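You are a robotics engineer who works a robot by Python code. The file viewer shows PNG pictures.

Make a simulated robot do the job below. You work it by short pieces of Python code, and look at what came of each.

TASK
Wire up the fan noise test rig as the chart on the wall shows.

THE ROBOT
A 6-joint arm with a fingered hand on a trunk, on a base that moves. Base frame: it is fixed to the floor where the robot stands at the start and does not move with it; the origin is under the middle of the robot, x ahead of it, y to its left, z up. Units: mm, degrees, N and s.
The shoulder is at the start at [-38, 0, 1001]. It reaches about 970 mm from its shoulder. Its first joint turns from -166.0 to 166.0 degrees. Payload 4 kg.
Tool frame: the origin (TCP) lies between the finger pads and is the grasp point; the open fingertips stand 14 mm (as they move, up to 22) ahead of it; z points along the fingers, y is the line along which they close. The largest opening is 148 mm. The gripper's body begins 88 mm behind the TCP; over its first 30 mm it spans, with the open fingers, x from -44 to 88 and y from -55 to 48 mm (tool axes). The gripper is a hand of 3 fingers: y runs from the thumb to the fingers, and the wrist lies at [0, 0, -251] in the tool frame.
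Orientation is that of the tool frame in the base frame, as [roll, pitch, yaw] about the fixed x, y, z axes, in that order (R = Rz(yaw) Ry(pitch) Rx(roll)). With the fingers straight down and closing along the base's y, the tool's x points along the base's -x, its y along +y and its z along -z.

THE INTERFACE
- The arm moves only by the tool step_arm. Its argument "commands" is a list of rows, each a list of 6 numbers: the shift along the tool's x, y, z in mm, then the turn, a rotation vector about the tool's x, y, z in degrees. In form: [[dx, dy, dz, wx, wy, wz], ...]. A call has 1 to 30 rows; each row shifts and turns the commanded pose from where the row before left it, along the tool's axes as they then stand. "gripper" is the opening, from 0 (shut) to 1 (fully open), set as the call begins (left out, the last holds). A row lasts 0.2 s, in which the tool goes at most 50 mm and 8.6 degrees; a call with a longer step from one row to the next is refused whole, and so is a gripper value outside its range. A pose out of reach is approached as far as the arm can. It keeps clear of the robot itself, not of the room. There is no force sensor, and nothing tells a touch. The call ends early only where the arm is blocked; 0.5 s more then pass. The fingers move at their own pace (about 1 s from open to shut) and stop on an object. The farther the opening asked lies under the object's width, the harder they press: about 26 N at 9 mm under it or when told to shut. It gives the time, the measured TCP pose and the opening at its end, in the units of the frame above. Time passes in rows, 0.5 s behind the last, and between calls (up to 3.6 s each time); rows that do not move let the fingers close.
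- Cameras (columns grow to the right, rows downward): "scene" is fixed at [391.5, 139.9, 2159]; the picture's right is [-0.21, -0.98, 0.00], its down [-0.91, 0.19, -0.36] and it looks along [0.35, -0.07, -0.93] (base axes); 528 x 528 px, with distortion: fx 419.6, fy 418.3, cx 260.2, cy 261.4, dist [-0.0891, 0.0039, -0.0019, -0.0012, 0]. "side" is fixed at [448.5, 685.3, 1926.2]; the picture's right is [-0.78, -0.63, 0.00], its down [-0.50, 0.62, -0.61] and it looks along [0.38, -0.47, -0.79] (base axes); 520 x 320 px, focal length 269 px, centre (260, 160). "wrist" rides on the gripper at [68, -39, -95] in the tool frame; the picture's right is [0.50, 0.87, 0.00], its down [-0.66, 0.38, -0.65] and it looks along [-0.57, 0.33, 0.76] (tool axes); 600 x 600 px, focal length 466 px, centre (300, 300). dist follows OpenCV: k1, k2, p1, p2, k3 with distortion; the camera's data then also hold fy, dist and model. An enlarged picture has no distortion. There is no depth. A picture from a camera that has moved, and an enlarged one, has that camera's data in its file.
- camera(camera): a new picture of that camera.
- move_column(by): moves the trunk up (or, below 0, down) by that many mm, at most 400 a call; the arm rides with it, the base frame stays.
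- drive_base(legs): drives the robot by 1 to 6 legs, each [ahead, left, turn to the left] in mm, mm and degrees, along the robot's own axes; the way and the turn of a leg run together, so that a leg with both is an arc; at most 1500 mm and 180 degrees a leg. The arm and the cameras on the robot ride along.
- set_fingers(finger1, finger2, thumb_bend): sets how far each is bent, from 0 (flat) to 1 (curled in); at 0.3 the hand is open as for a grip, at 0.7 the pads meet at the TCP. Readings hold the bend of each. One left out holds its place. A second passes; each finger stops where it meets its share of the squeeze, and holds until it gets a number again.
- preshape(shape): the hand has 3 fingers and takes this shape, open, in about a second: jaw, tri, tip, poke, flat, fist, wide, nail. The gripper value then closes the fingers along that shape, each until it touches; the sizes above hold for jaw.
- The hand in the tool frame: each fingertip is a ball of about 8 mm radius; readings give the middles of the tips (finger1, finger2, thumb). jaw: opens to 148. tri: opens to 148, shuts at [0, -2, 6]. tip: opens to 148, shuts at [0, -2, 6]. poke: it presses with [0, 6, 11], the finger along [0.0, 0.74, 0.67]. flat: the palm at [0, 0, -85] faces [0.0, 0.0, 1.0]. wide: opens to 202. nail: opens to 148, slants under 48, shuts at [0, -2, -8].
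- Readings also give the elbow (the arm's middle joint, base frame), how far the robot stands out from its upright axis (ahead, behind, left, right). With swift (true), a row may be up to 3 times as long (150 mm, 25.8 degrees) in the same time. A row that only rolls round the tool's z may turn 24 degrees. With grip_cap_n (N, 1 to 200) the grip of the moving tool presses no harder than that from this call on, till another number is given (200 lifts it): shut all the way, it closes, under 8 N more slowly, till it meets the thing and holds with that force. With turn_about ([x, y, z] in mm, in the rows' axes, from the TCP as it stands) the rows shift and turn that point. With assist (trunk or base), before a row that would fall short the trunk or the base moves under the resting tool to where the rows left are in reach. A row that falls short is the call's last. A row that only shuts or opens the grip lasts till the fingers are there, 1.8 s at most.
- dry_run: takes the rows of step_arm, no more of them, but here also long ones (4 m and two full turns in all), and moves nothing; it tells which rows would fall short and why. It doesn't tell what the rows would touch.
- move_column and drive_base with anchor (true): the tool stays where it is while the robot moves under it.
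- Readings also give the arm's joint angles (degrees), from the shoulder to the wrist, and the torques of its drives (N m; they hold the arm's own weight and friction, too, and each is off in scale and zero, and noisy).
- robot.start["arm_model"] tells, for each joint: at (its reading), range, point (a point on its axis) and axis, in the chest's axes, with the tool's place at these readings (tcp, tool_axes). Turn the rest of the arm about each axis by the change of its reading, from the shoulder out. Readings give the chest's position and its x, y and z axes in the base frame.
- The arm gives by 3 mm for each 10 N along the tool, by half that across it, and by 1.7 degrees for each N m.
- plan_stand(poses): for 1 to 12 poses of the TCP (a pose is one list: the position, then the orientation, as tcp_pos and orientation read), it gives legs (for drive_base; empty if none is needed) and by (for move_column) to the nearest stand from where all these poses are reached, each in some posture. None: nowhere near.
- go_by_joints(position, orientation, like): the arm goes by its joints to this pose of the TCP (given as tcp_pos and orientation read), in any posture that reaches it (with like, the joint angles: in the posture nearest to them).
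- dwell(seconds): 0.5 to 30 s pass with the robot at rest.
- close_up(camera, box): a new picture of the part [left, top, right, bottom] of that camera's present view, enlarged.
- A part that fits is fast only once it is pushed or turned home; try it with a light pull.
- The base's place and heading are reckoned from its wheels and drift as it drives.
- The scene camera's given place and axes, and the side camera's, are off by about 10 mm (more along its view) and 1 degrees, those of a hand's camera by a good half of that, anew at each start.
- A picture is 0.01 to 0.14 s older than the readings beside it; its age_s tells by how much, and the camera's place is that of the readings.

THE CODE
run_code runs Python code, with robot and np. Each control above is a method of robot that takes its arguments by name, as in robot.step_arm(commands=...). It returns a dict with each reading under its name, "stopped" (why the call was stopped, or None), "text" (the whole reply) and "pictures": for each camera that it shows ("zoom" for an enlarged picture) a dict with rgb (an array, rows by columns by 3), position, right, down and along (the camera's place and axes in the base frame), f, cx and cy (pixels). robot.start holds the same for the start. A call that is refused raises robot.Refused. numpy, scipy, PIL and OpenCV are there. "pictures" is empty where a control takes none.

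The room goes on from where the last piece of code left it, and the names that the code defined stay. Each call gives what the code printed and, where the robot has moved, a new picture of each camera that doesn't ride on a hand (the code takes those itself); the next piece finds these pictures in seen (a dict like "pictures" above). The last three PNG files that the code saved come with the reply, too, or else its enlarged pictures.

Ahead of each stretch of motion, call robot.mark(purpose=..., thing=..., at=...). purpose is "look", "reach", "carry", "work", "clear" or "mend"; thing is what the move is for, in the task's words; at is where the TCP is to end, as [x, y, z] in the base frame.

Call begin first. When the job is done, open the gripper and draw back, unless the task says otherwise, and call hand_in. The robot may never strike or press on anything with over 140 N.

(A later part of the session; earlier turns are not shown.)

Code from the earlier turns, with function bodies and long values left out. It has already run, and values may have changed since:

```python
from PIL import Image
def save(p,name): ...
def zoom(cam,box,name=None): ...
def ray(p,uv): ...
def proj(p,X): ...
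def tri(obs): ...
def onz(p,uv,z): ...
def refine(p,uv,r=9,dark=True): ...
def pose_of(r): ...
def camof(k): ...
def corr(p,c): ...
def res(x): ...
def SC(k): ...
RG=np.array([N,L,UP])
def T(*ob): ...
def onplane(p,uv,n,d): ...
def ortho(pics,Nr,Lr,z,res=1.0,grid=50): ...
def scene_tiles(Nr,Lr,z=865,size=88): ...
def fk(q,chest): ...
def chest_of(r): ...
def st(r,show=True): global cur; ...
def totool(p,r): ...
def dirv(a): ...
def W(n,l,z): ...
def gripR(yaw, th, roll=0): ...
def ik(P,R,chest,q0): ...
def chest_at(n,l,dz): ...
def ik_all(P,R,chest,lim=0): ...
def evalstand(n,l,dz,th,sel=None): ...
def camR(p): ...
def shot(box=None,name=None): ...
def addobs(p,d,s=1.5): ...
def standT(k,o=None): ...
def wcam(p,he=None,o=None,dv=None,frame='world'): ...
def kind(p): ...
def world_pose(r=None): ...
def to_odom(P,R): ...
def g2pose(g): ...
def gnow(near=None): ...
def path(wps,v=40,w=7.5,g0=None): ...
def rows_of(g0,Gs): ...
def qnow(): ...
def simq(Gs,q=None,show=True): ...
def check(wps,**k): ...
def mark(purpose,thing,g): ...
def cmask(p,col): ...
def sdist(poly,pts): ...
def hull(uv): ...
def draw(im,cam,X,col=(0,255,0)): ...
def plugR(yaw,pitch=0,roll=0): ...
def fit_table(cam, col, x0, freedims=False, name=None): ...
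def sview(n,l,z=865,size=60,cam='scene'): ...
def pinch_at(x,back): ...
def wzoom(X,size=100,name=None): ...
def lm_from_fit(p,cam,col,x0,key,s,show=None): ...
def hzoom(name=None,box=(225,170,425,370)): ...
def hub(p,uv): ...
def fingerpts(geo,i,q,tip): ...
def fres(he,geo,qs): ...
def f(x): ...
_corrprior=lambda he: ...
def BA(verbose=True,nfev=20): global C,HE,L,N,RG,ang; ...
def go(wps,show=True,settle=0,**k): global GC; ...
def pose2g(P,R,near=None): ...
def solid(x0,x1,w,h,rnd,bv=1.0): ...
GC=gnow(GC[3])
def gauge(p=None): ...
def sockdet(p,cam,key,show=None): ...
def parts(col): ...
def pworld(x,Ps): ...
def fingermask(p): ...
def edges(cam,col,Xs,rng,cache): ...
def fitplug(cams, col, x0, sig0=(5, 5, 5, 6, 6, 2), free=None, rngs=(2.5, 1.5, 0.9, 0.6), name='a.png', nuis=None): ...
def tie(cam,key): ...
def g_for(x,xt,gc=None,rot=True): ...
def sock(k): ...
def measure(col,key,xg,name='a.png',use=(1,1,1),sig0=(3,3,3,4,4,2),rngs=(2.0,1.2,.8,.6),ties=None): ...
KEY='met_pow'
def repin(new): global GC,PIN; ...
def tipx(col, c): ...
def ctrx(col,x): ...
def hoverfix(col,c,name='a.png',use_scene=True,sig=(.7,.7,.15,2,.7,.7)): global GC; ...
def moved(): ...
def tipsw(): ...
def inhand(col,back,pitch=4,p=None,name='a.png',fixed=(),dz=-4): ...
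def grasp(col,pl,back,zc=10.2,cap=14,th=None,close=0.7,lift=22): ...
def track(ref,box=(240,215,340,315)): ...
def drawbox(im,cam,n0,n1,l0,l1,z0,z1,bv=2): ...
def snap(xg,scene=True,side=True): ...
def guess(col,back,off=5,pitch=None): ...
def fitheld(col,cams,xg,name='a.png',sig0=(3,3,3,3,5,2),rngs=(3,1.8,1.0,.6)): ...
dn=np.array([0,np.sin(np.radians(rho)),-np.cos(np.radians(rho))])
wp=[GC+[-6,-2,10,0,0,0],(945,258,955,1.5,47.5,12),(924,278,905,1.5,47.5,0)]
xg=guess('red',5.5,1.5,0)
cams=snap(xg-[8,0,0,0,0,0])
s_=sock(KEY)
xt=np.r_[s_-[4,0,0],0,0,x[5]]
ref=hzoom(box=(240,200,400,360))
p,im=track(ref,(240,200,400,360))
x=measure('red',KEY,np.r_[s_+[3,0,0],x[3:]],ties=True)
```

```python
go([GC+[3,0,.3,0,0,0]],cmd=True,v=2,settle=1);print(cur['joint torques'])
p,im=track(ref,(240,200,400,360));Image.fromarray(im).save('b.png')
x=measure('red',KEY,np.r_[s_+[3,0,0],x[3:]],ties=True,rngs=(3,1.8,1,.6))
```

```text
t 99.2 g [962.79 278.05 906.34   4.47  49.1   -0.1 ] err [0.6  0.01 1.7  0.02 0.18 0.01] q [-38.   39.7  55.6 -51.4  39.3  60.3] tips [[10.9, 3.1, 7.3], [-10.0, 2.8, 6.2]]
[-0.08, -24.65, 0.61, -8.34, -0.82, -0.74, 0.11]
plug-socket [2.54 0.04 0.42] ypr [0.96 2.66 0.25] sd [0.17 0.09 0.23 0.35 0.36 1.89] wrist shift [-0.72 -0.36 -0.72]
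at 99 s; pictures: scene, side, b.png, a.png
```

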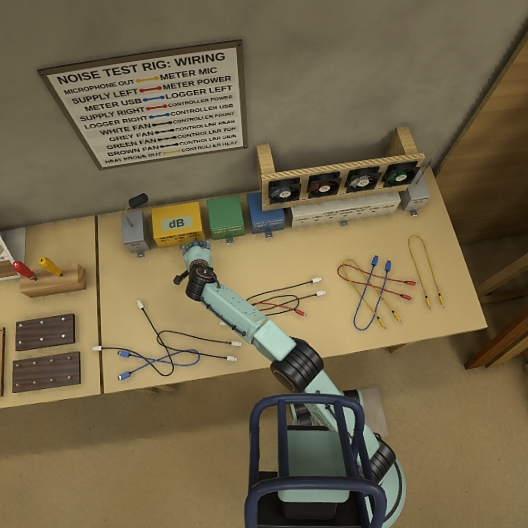

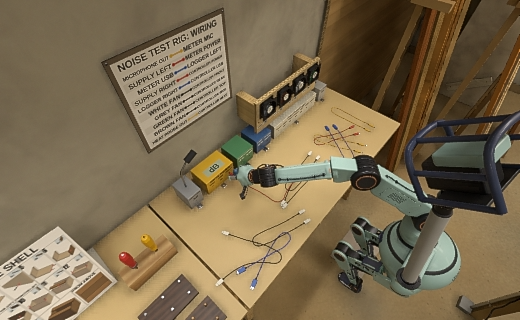

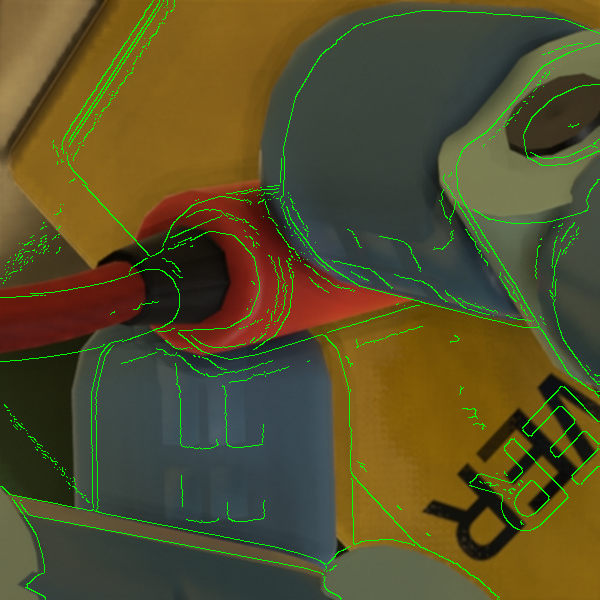

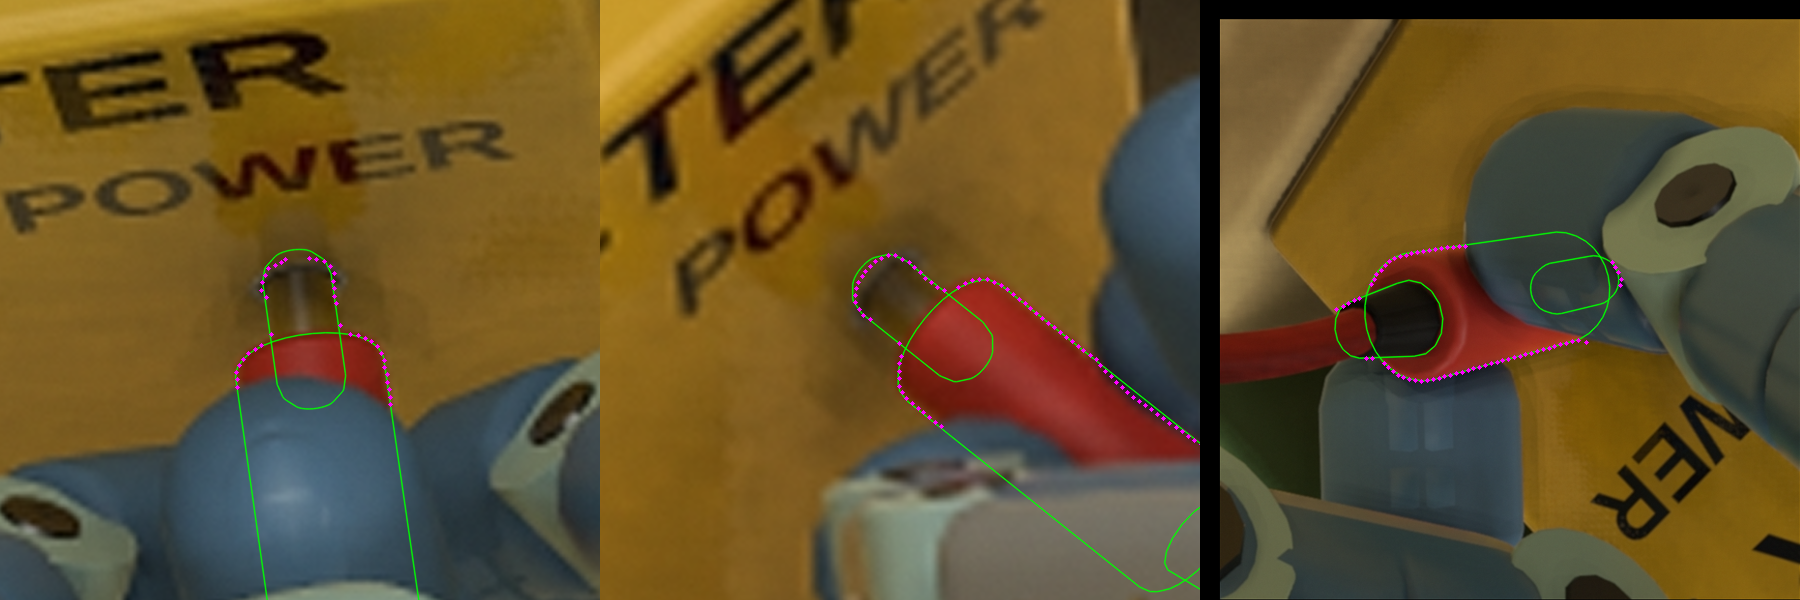

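```python
go([GC+[4,0,.8,0,0,0]],cmd=True,v=2,settle=1);print(cur['joint torques'])
p,im=track(ref,(240,200,400,360));Image.fromarray(im).save('b.png')
x=measure('red',KEY,np.r_[s_+[5,0,0],x[3:]],ties=True,rngs=(3,1.8,1,.6))
```

```text
t 100.3 g [965.46 278.7  907.14   4.47  49.1   -0.2 ] err [-0.73  0.65  1.7   0.02  0.18 -0.09] q [-37.9  40.3  54.2 -50.5  39.8  59.1] tips [[12.4, 1.3, 7.4], [-9.1, 0.2, 6.2]]
[1.43, -25.34, 0.4, -8.7, -1.04, -0.92, 0.09]
plug-socket [ 4.42 -0.12  0.3 ] ypr [-0.65 -0.21  0.56] sd [0.17 0.11 0.25 0.54 0.44 1.89] wrist shift [-0.3  -0.09  0.63]
at 100 s; pictures: scene, side, b.png, a.png
```

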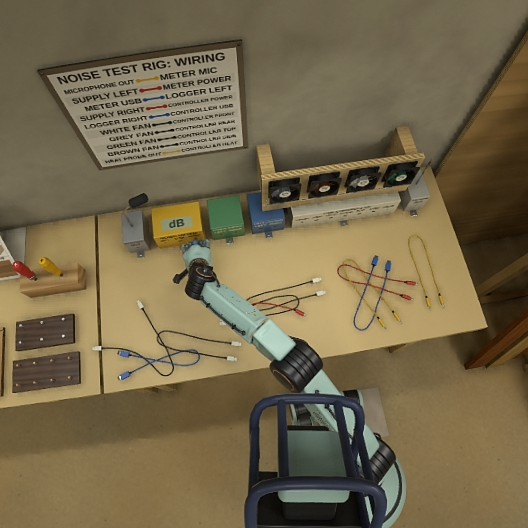

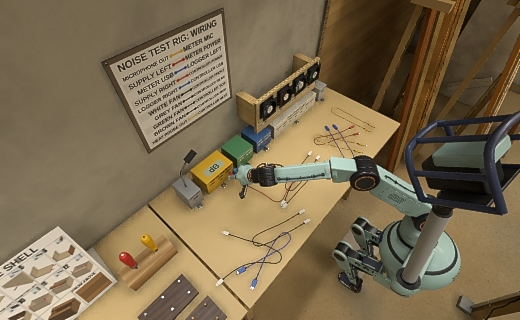

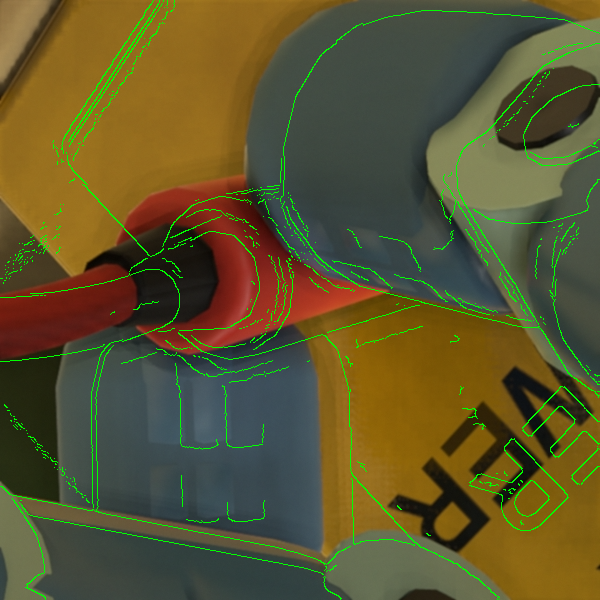

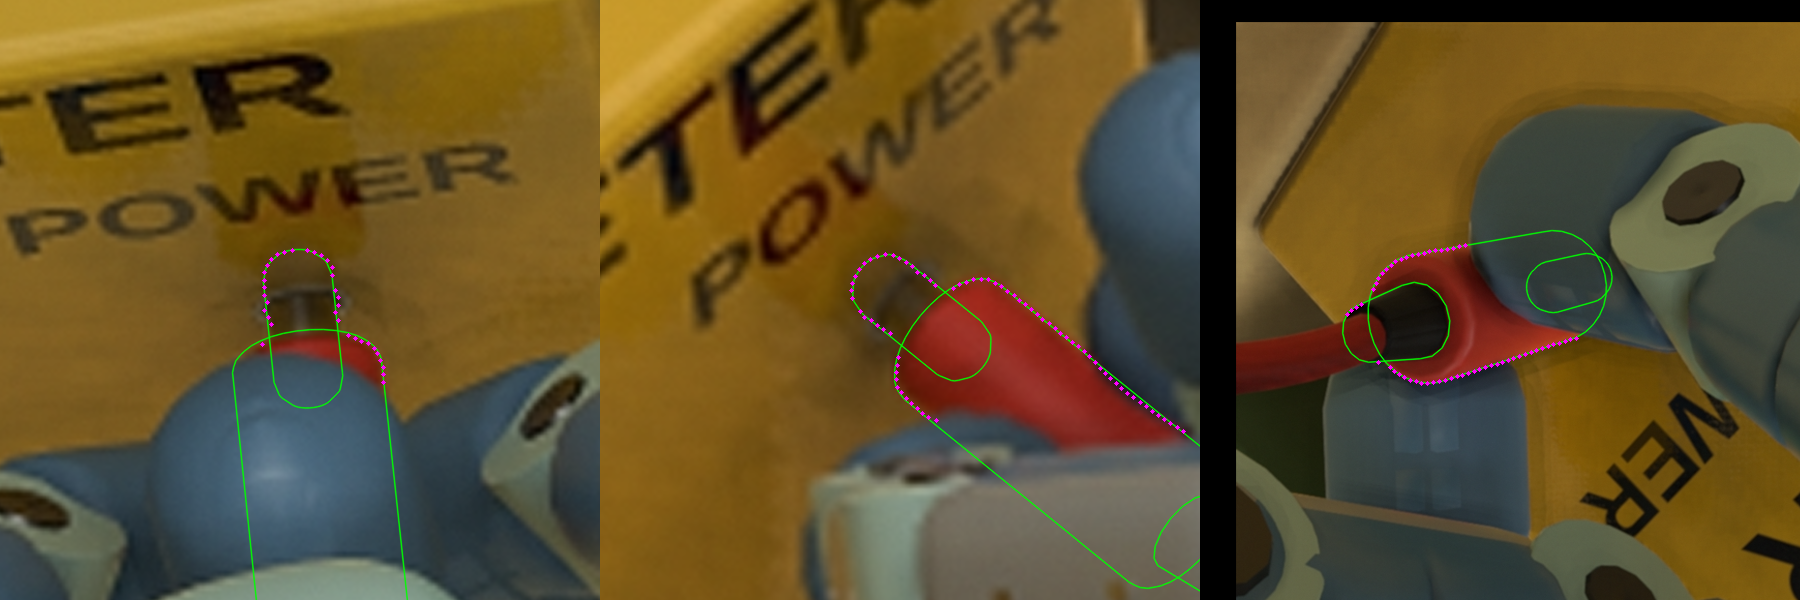

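```python
go([GC+[6.5,0,.3,0,0,0]],cmd=True,v=2,settle=1);print(cur['joint torques'])
p,im=track(ref,(240,200,400,360));Image.fromarray(im).save('b.png')
x=measure('red',KEY,np.r_[s_+[8.5,0,0],x[3:]],ties=True,rngs=(3,1.8,1,.6))
```

```text
t 101.8 g [970.05 277.24 907.64   4.47  49.1   -0.1 ] err [-2.65 -0.81  1.9   0.02  0.18  0.01] q [-37.6  41.3  52.1 -49.2  40.2  57.4] tips [[12.4, 1.3, 7.4], [-8.8, -1.8, 4.7]]
[2.37, -24.07, 0.39, -9.58, -1.12, -0.81, 0.05]
plug-socket [8.05 1.68 2.31] ypr [3.76 7.18 0.68] sd [0.27 0.18 0.43 0.43 0.45 1.97] wrist shift [1.62 0.64 0.66]
at 102 s; pictures: scene, side, b.png, a.png
```

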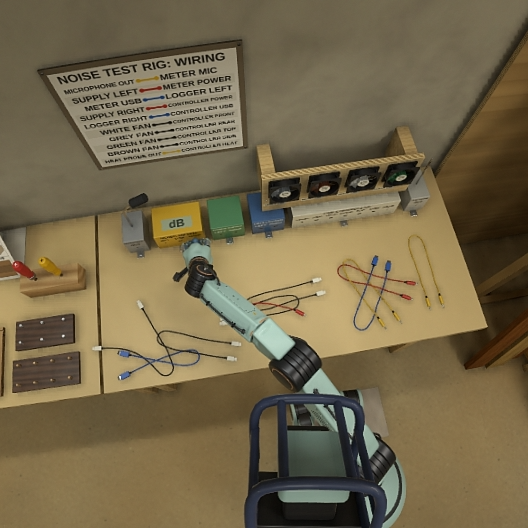

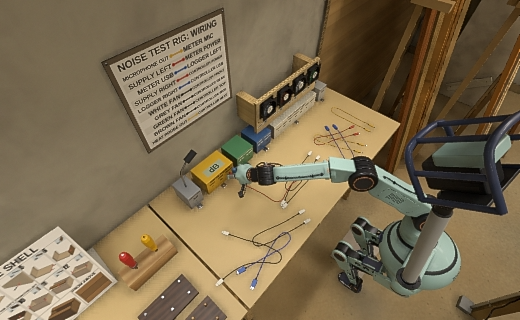

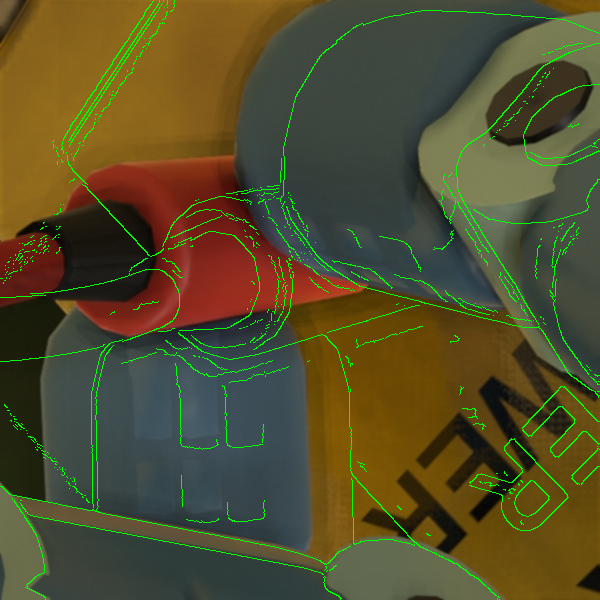

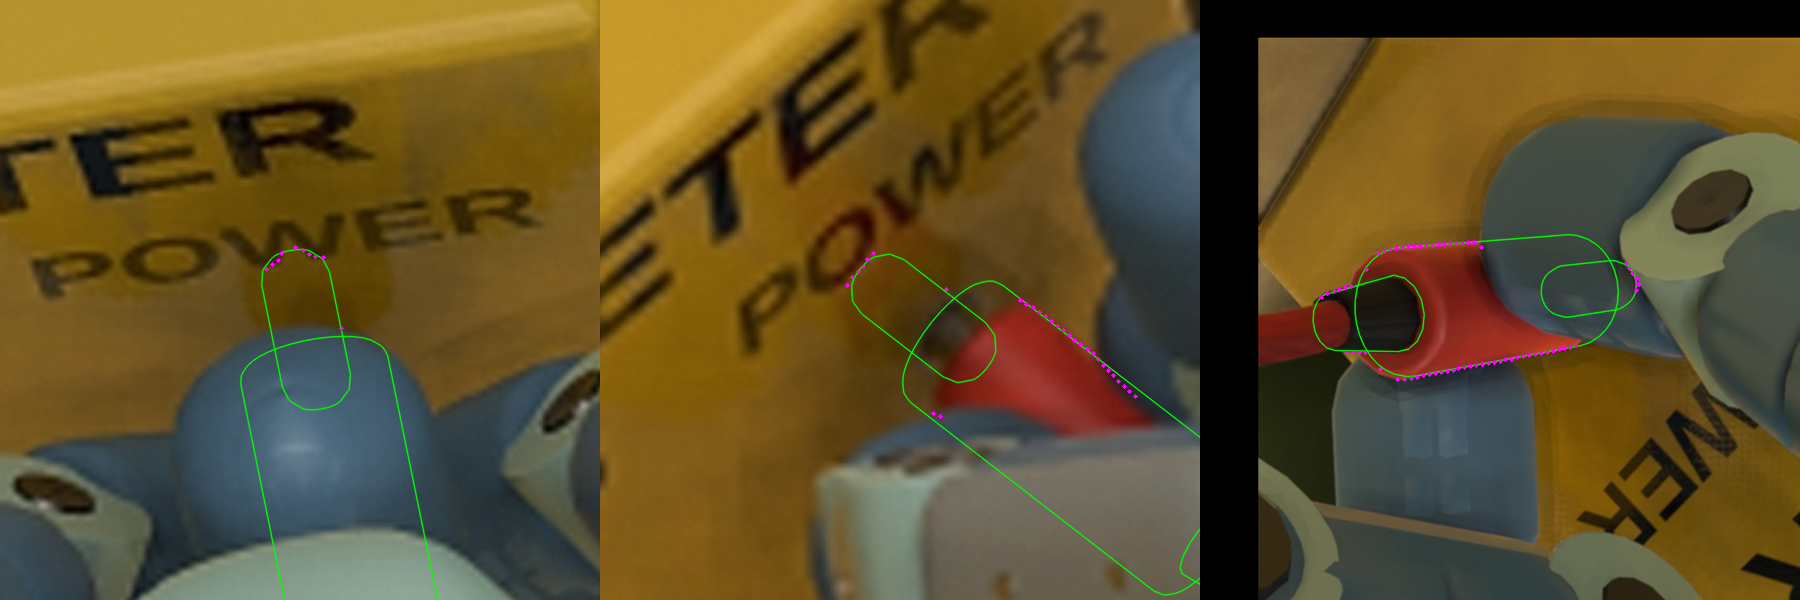

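```python
_edges=edges;SKIPTIP=False
def edges(cam,col,Xs,rng,cache):
    out=_edges(cam,col,Xs,rng,cache)
    if SKIPTIP or 'P' in cam and out[1].shape[0]<12: out[1]=np.zeros((0,2))
    return out
def depth(col,key,d0,ypr=(0,0,0),name='a.png',use=(1,1,1),rngs=(2.5,1.5,1,.6)):
    global SKIPTIP
    SKIPTIP=True
    try: x=measure(col,key,np.r_[sock(key)+[d0,0,0],ypr],name=name,use=use,sig0=(3,.4,.4,3,3,2),rngs=rngs,ties=True)
    finally: SKIPTIP=False
    return x
x=depth('red',KEY,4.5,(2,4,0))
tw=tipsw();print((tw-x[:3])@(RG@plugR(*x[3:]))+[37,0,0])
```

```text
plug-socket [5.65 0.13 0.16] ypr [ 1.66  5.41 -0.04] sd [0.3  0.22 0.32 0.58 0.54 1.95] wrist shift [ 0.38  0.31 -0.47]
[[ 13.65  11.24   4.4 ]
 [ 10.58 -10.14   4.14]]
at 102 s; pictures: a.png
```

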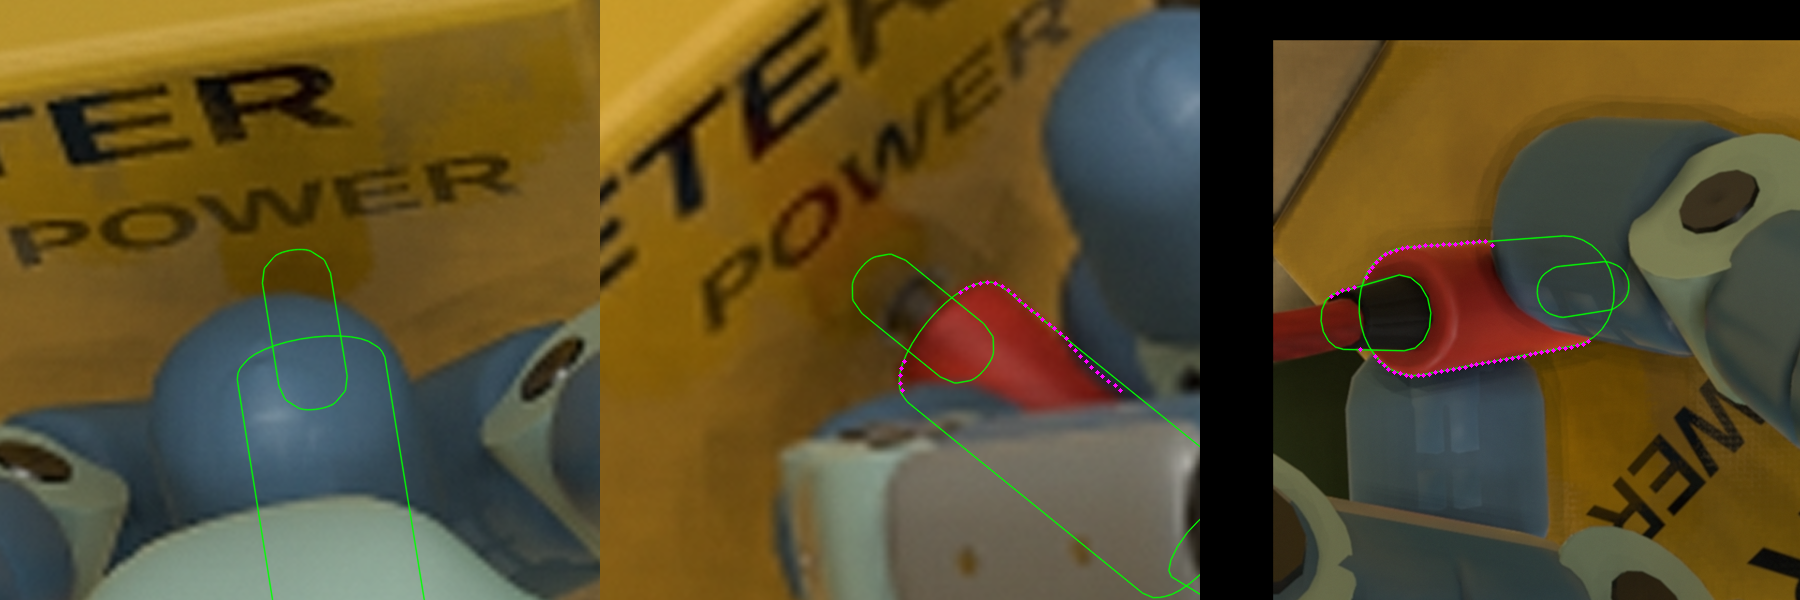

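```python
go([GC+[-7,0.4,-0.5,0,0,0]],cmd=True,v=4,settle=1);print(cur['joint torques'])
x=depth('red',KEY,5,(1,4,0))
tw=tipsw();print((tw-x[:3])@(RG@plugR(*x[3:]))+[37,0,0])
```

```text
t 103.1 g [967.18 280.07 906.57   4.37  49.3   -0.1 ] err [ 1.49  1.63  1.33 -0.08  0.38  0.01] q [-38.   40.5  54.1 -50.8  39.7  59.5] tips [[12.4, 3.4, 7.6], [-10.6, 1.8, 6.2]]
[-3.06, -23.97, 0.36, -7.18, -0.27, -0.49, 0.16]
plug-socket [ 5.32 -0.13  0.17] ypr [-1.2   4.06 -0.05] sd [0.21 0.21 0.26 0.81 0.65 1.95] wrist shift [-1.23 -0.82 -0.46]
[[12.01 13.24  4.34]
 [12.12 -9.86  4.05]]
at 103 s; pictures: scene, side, a.png
```

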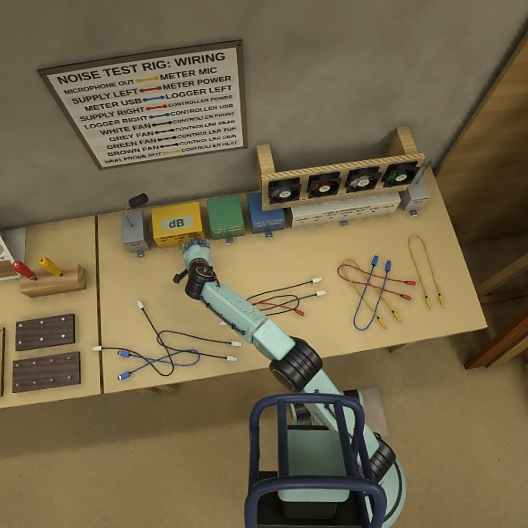

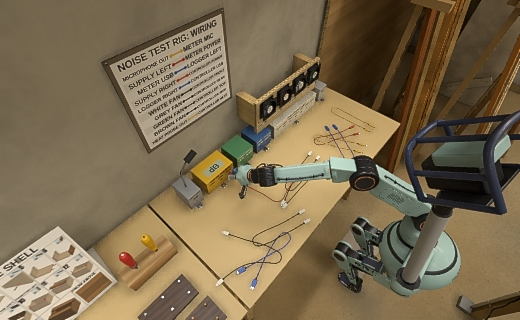

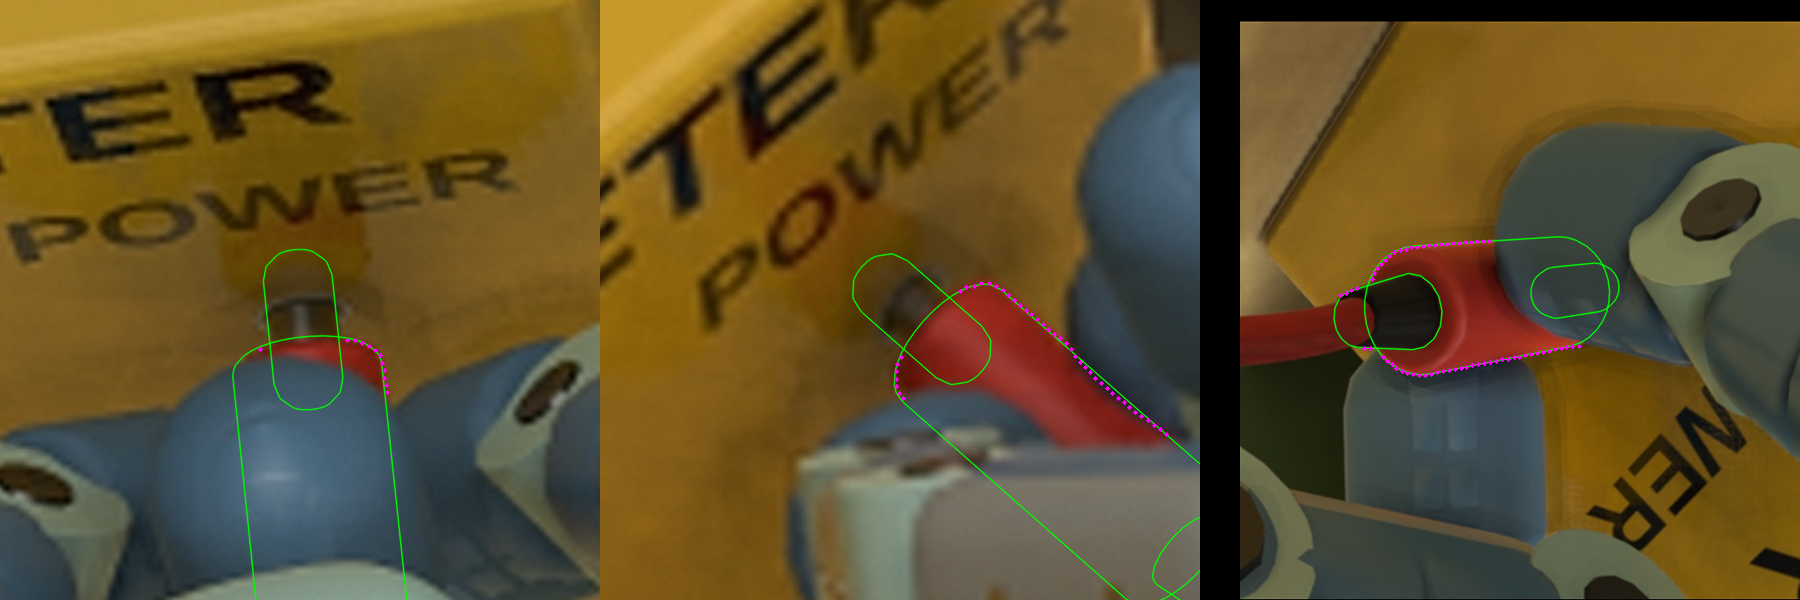

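```python
r=st(robot.set_fingers(finger1=0.63,finger2=0.63))
go([GC+[-7,0,-4,-4.4,0,0]],cmd=True,v=6,w=3,settle=1)
x=depth('red',KEY,5,(0,4,0))
tw=tipsw();print((tw-x[:3])@(RG@plugR(*x[3:]))+[37,0,0])
```

```text
t 104.4 stop None tcp [976.2, 225.8, 904.6] [130.7, 0.2, 91.3] w 36.9 bend [0.63, 0.63, 1.0] 
  tips [[18.1, 9.5, 6.2], [-18.0, 10.3, 5.7], [-0.5, 27.8, -39.0]] 
  q [-38.0, 40.5, 0.0, 54.1, -50.8, 39.7, 59.5]
t 105.3 g [959.53 278.83 902.04  -0.03  49.1    0.  ] err [ 0.84  0.39  0.8  -0.08  0.18  0.11] q [-39.4  41.2  53.7 -54.1  43.6  65.6] tips [[18.1, 9.5, 6.2], [-18.0, 10.3, 5.7]]
plug-socket [ 5.13 -0.07  0.48] ypr [-0.15  4.62  0.  ] sd [0.16 0.14 0.18 0.47 0.37 1.89] wrist shift [-1.18 -0.6  -0.23]
[[  8.76  18.24   5.55]
 [  9.05 -17.86   6.46]]
at 105 s; pictures: scene, side, a.png
```

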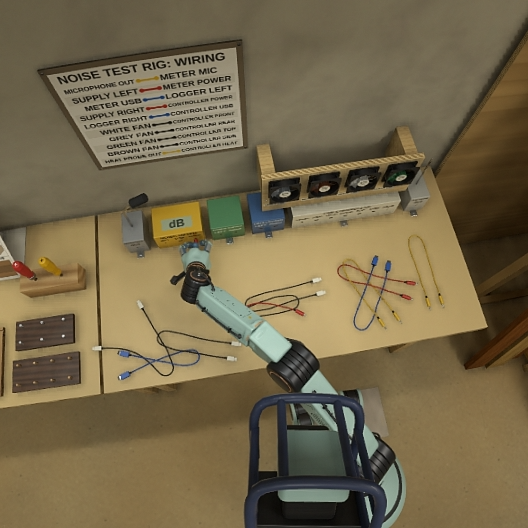

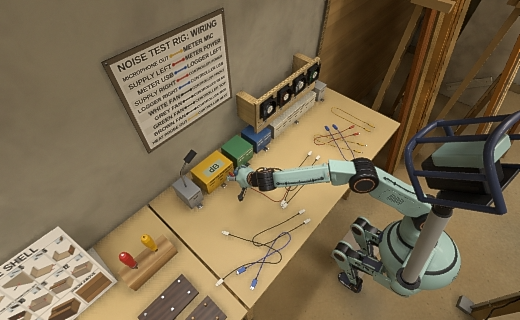

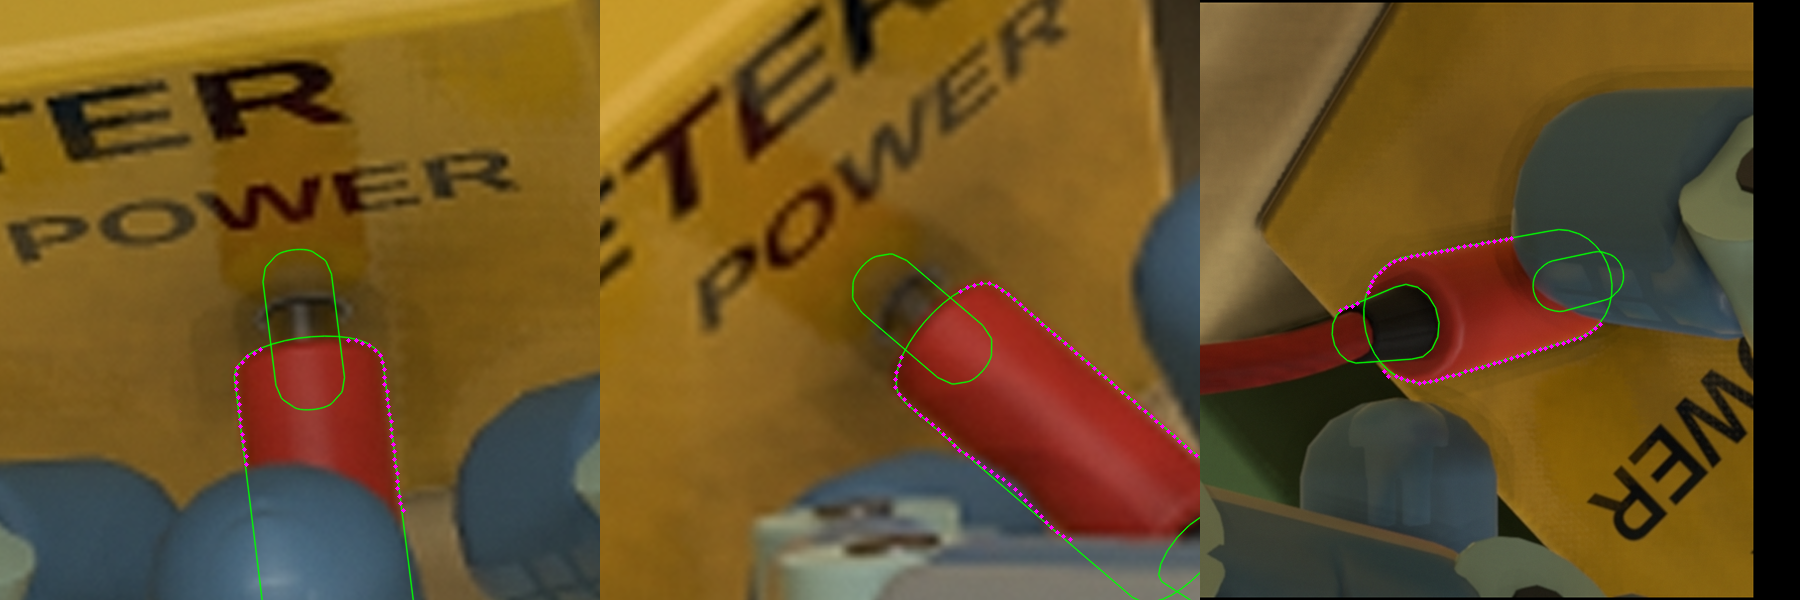

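```python
go([GC+[-.5,0,-3.6,0,0,0]],cmd=True,grip_cap_n=10)
r=st(robot.set_fingers(finger1=0.74,finger2=0.74))
go([GC+[0,0,4.5,0,0,0]],cmd=True,v=2,settle=2,grip_cap_n=200);print(cur['bend'])
x=depth('red',KEY,5,(0,2,0))
tw=tipsw();print((tw-x[:3])@(RG@plugR(*x[3:]))+[37,0,0])
```

```text
t 105.8 g [958.51 279.28 899.34  -0.03  49.1    0.  ] err [ 0.32  0.83  1.7  -0.08  0.18  0.11] q [-39.4  41.4  53.9 -54.4  43.3  66. ] tips [[18.1, 9.5, 6.2], [-18.0, 10.3, 5.7]]
t 107.0 stop None tcp [967.9, 225.8, 898.0] [130.7, 0.1, 87.1] w 36.4 bend [0.67, 0.67, 1.0] 
  tips [[12.5, 6.1, 6.4], [-12.2, 6.7, 6.5], [0.5, 28.3, -39.4]] 
  q [-39.4, 41.4, 0.0, 53.8, -54.4, 43.3, 66.0]
t 108.1 g [959.06 280.22 902.42   0.07  49.     0.1 ] err [0.87 1.78 0.28 0.02 0.08 0.21] q [-39.4  41.3  53.4 -53.9  43.7  65.4] tips [[12.5, 6.1, 6.4], [-11.9, 6.1, 5.3]]
[0.67, 0.67, 1.0]
plug-socket [ 4.93 -0.45  0.17] ypr [-1.12  0.73  0.11] sd [0.17 0.16 0.2  0.54 0.47 1.9 ] wrist shift [-0.67 -0.55  0.04]
[[  5.82  13.88   1.65]
 [  5.51 -10.53   2.38]]
at 108 s; pictures: scene, side, a.png
```

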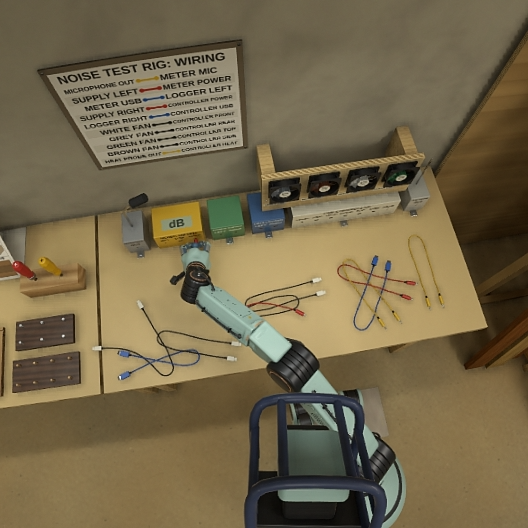

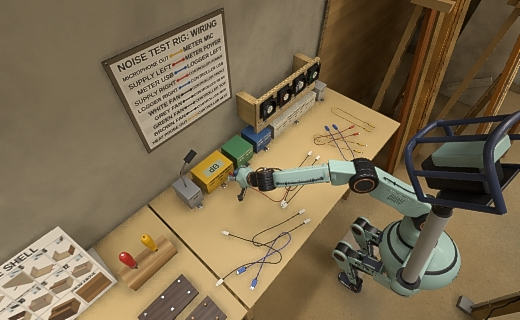

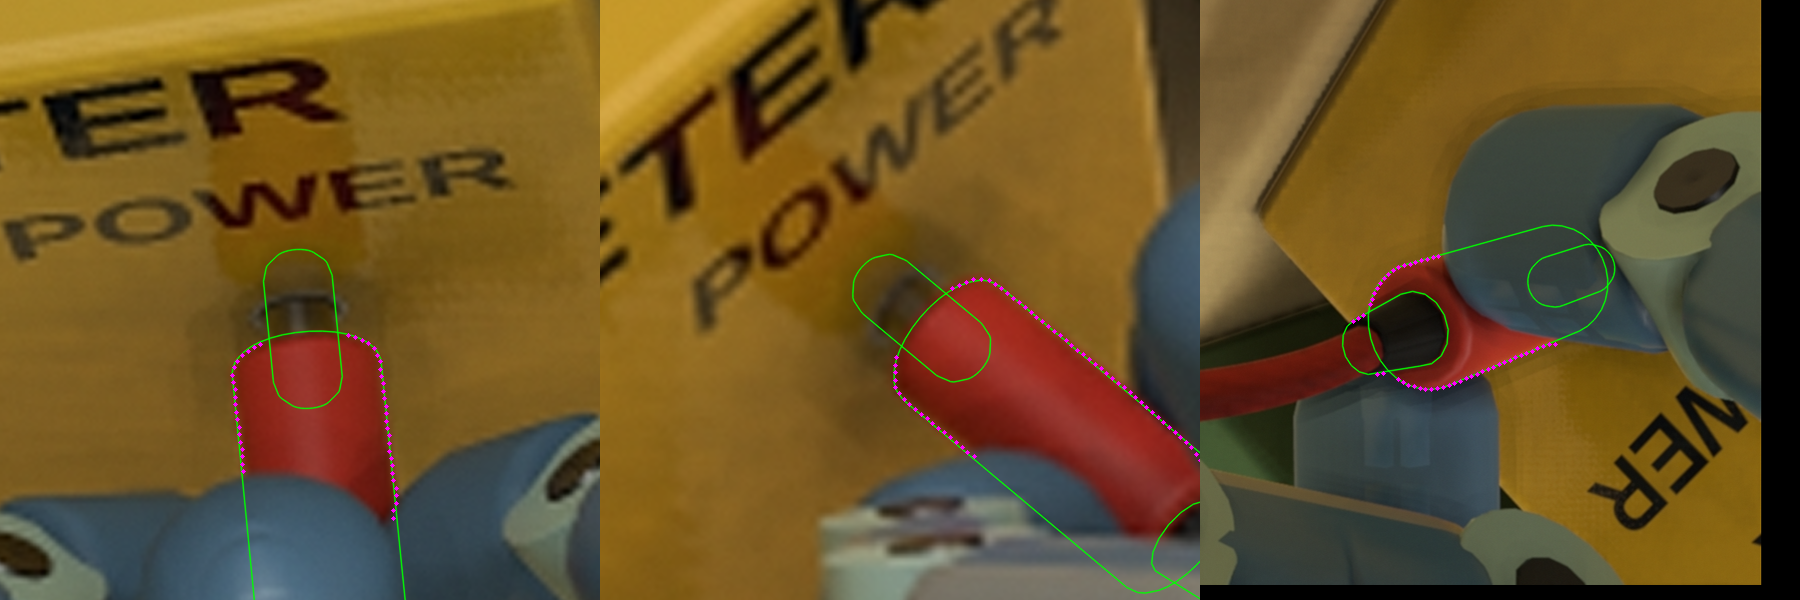

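```python
r=st(robot.set_fingers(finger1=0.74,finger2=0.74))
ref=hzoom(box=(240,200,400,360));print(cur['joint torques'])
go([GC+[10,-.6,2,0,0,0]],cmd=True,v=2.5,settle=1);print(cur['joint torques'])
p,im=track(ref,(240,200,400,360));Image.fromarray(im).save('b.png')
x=depth('red',KEY,7.5,(0,1,0),rngs=(3,2,1,.6))
tw=tipsw();print((tw-x[:3])@(RG@plugR(*x[3:]))+[37,0,0])
```

```text
t 109.0 stop None tcp [969.7, 224.6, 900.7] [130.8, 0.0, 87.1] w 38.5 bend [0.68, 0.68, 1.0] 
  tips [[10.7, 3.6, 4.9], [-12.3, 4.1, 5.1], [0.6, 28.2, -41.1]] 
  q [-39.4, 41.4, 0.0, 53.3, -53.9, 43.6, 65.3]
[-3.21, -24.44, 0.55, -7.28, -0.15, -0.22, 0.08]
t 110.5 g [964.58 280.04 906.04   0.17  49.1    0.  ] err [-3.61  2.19  1.9   0.12  0.18  0.11] q [-39.1  42.6  50.3 -52.1  44.5  62.9] tips [[10.8, -0.5, 3.8], [-11.1, -1.7, 3.6]]
[0.99, -24.95, 0.34, -9.31, -1.15, -0.91, 0.07]
plug-socket [ 4.79 -0.22  0.38] ypr [-2.36  1.47  0.03] sd [0.18 0.19 0.22 0.71 0.52 1.91] wrist shift [0.22 0.19 0.3 ]
[[  5.    11.05   2.18]
 [  5.01 -10.87   1.42]]
at 111 s; pictures: scene, side, b.png, a.png
```

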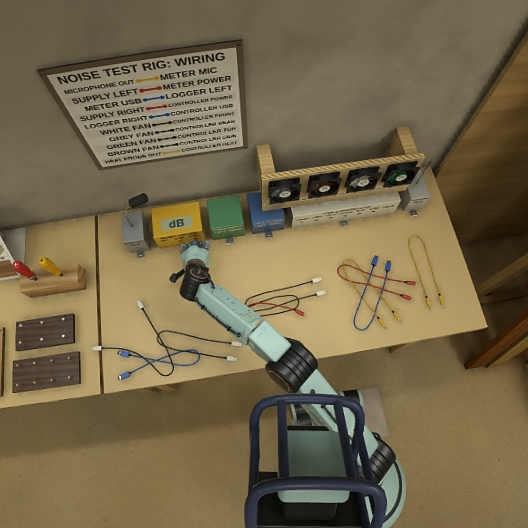

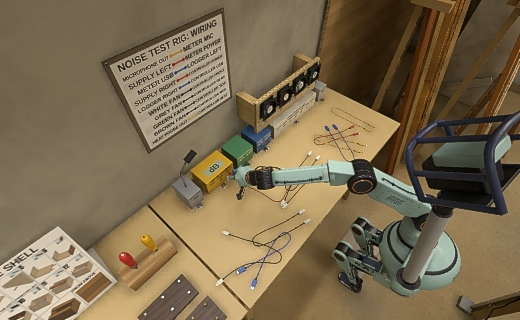

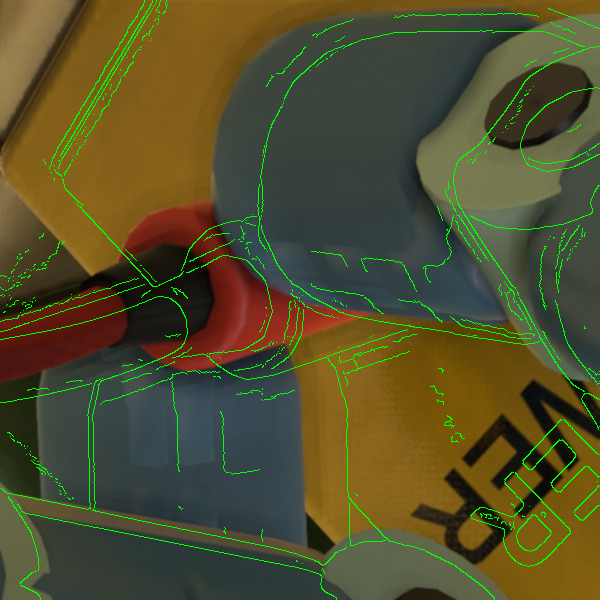

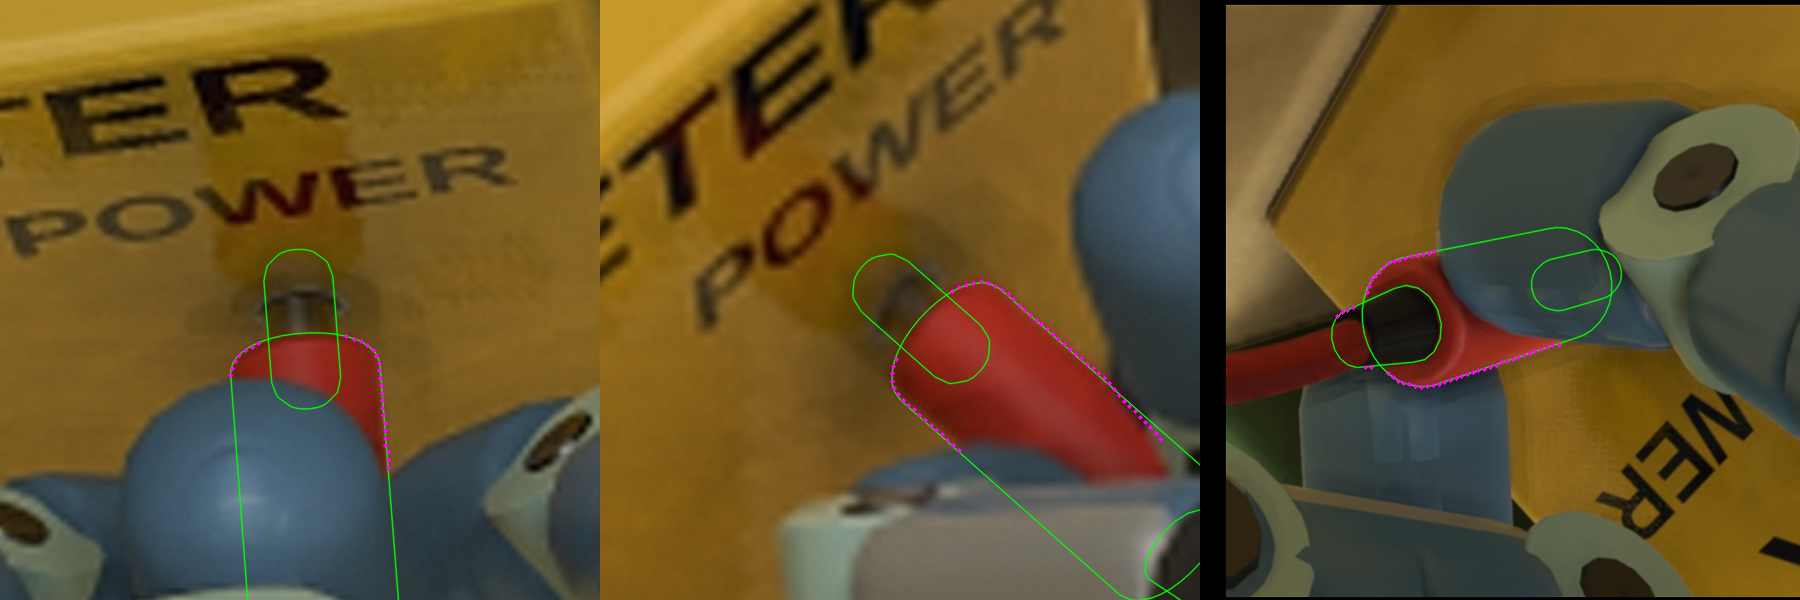

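```python
go([GC+[6,-1.8,1,0,0,0]],cmd=True,v=2,settle=1);print(cur['joint torques'])
p,im=track(ref,(240,200,400,360));Image.fromarray(im).save('b.png')
x=depth('red',KEY,6.5,(0,1,0),rngs=(3,2,1,.6))
tw=tipsw();print((tw-x[:3])@(RG@plugR(*x[3:]))+[37,0,0])
```

```text
t 111.8 g [970.86 278.67 906.42   0.17  49.     0.1 ] err [-3.33  2.62  1.28  0.12  0.08  0.21] q [-38.7  43.2  48.8 -51.   44.7  61.4] tips [[10.9, -4.3, 3.1], [-10.5, -3.3, 2.9]]
[1.98, -24.84, 0.57, -9.76, -1.3, -1.02, 0.08]
plug-socket [ 7.34 -0.28  0.24] ypr [ 0.84  0.8  -0.13] sd [0.22 0.23 0.26 0.96 0.68 1.93] wrist shift [-1.01 -0.47  0.84]
[[ 6.31 11.6  -0.03]
 [ 6.58 -9.81  0.76]]
at 112 s; pictures: scene, side, b.png, a.png
```

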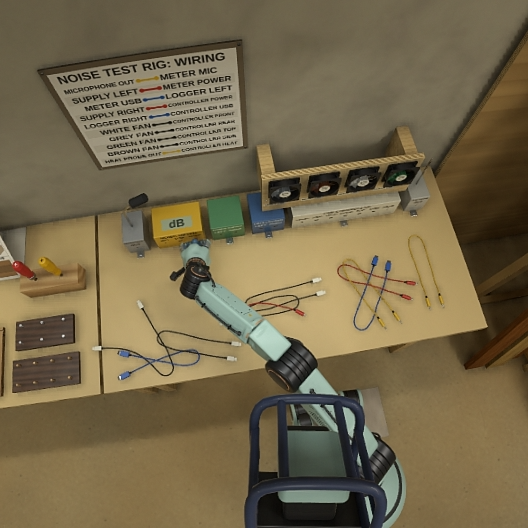

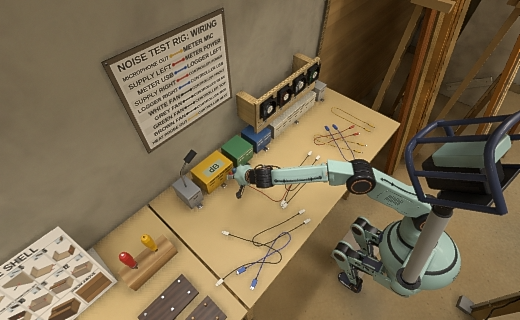

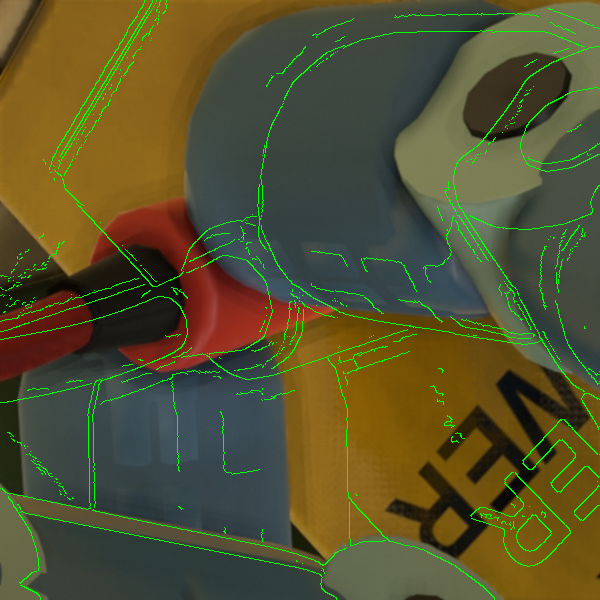

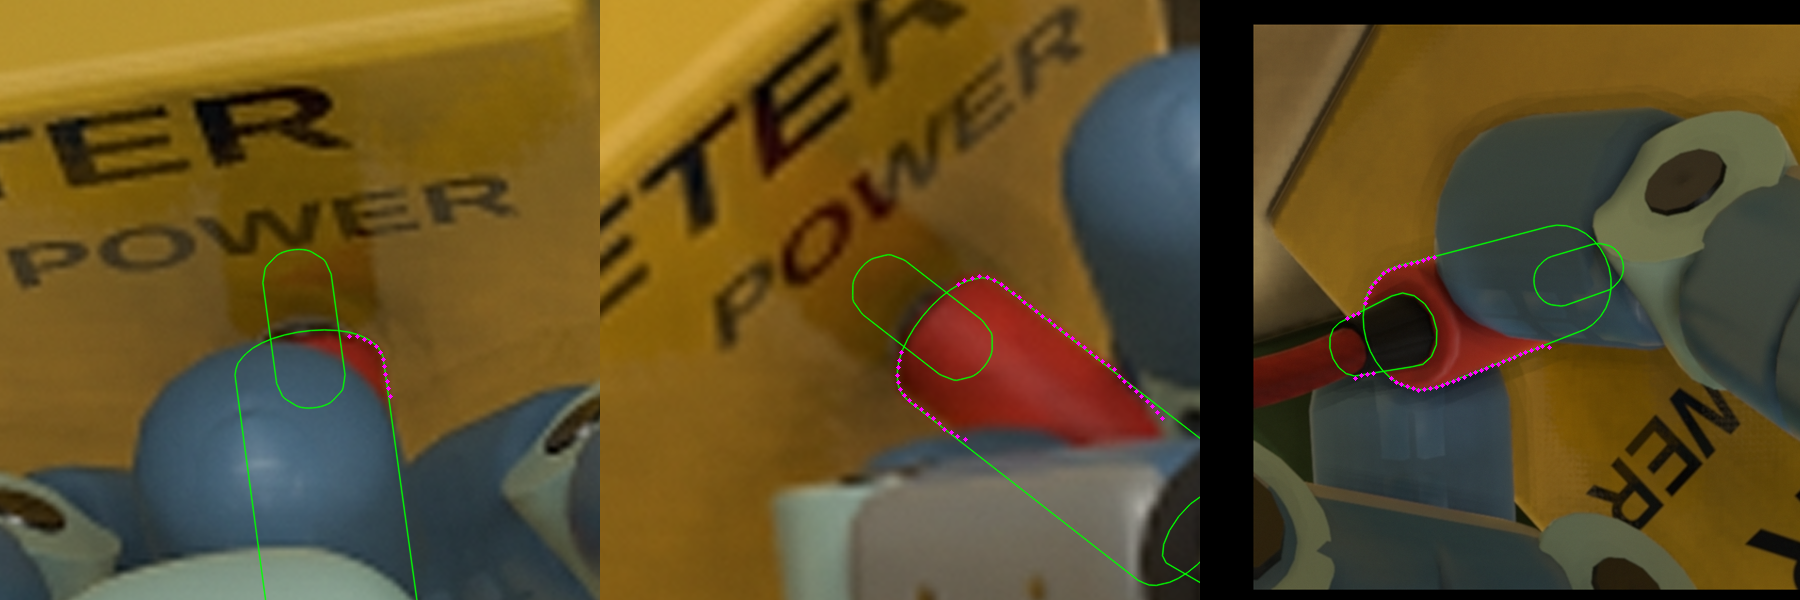

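```python
go([GC+[5,-.6,1,0,0,0]],cmd=True,v=2,settle=1);print(cur['joint torques'])
p,im=track(ref,(240,200,400,360));Image.fromarray(im).save('b.png')
x=depth('red',KEY,8.5,(0,1,0),rngs=(2,1.5,1,.6))
tw=tipsw();print((tw-x[:3])@(RG@plugR(*x[3:]))+[37,0,0])
```

```text
t 112.7 g [974.36 278.76 908.52   0.17  49.     0.1 ] err [-4.83  3.31  2.38  0.12  0.08  0.21] q [-38.4  44.1  46.9 -50.   45.2  60. ] tips [[10.9, -4.3, 3.1], [-10.5, -3.3, 2.9]]
[3.77, -25.42, 0.65, -10.14, -1.7, -1.07, 0.05]
plug-socket [ 9.79 -0.15  0.1 ] ypr [-0.18 -0.71 -0.05] sd [0.23 0.23 0.28 0.98 0.64 1.94] wrist shift [-0.58 -0.02 -0.02]
[[  7.14  11.01   1.39]
 [  7.76 -10.38   2.23]]
at 113 s; pictures: scene, side, b.png, a.png
```

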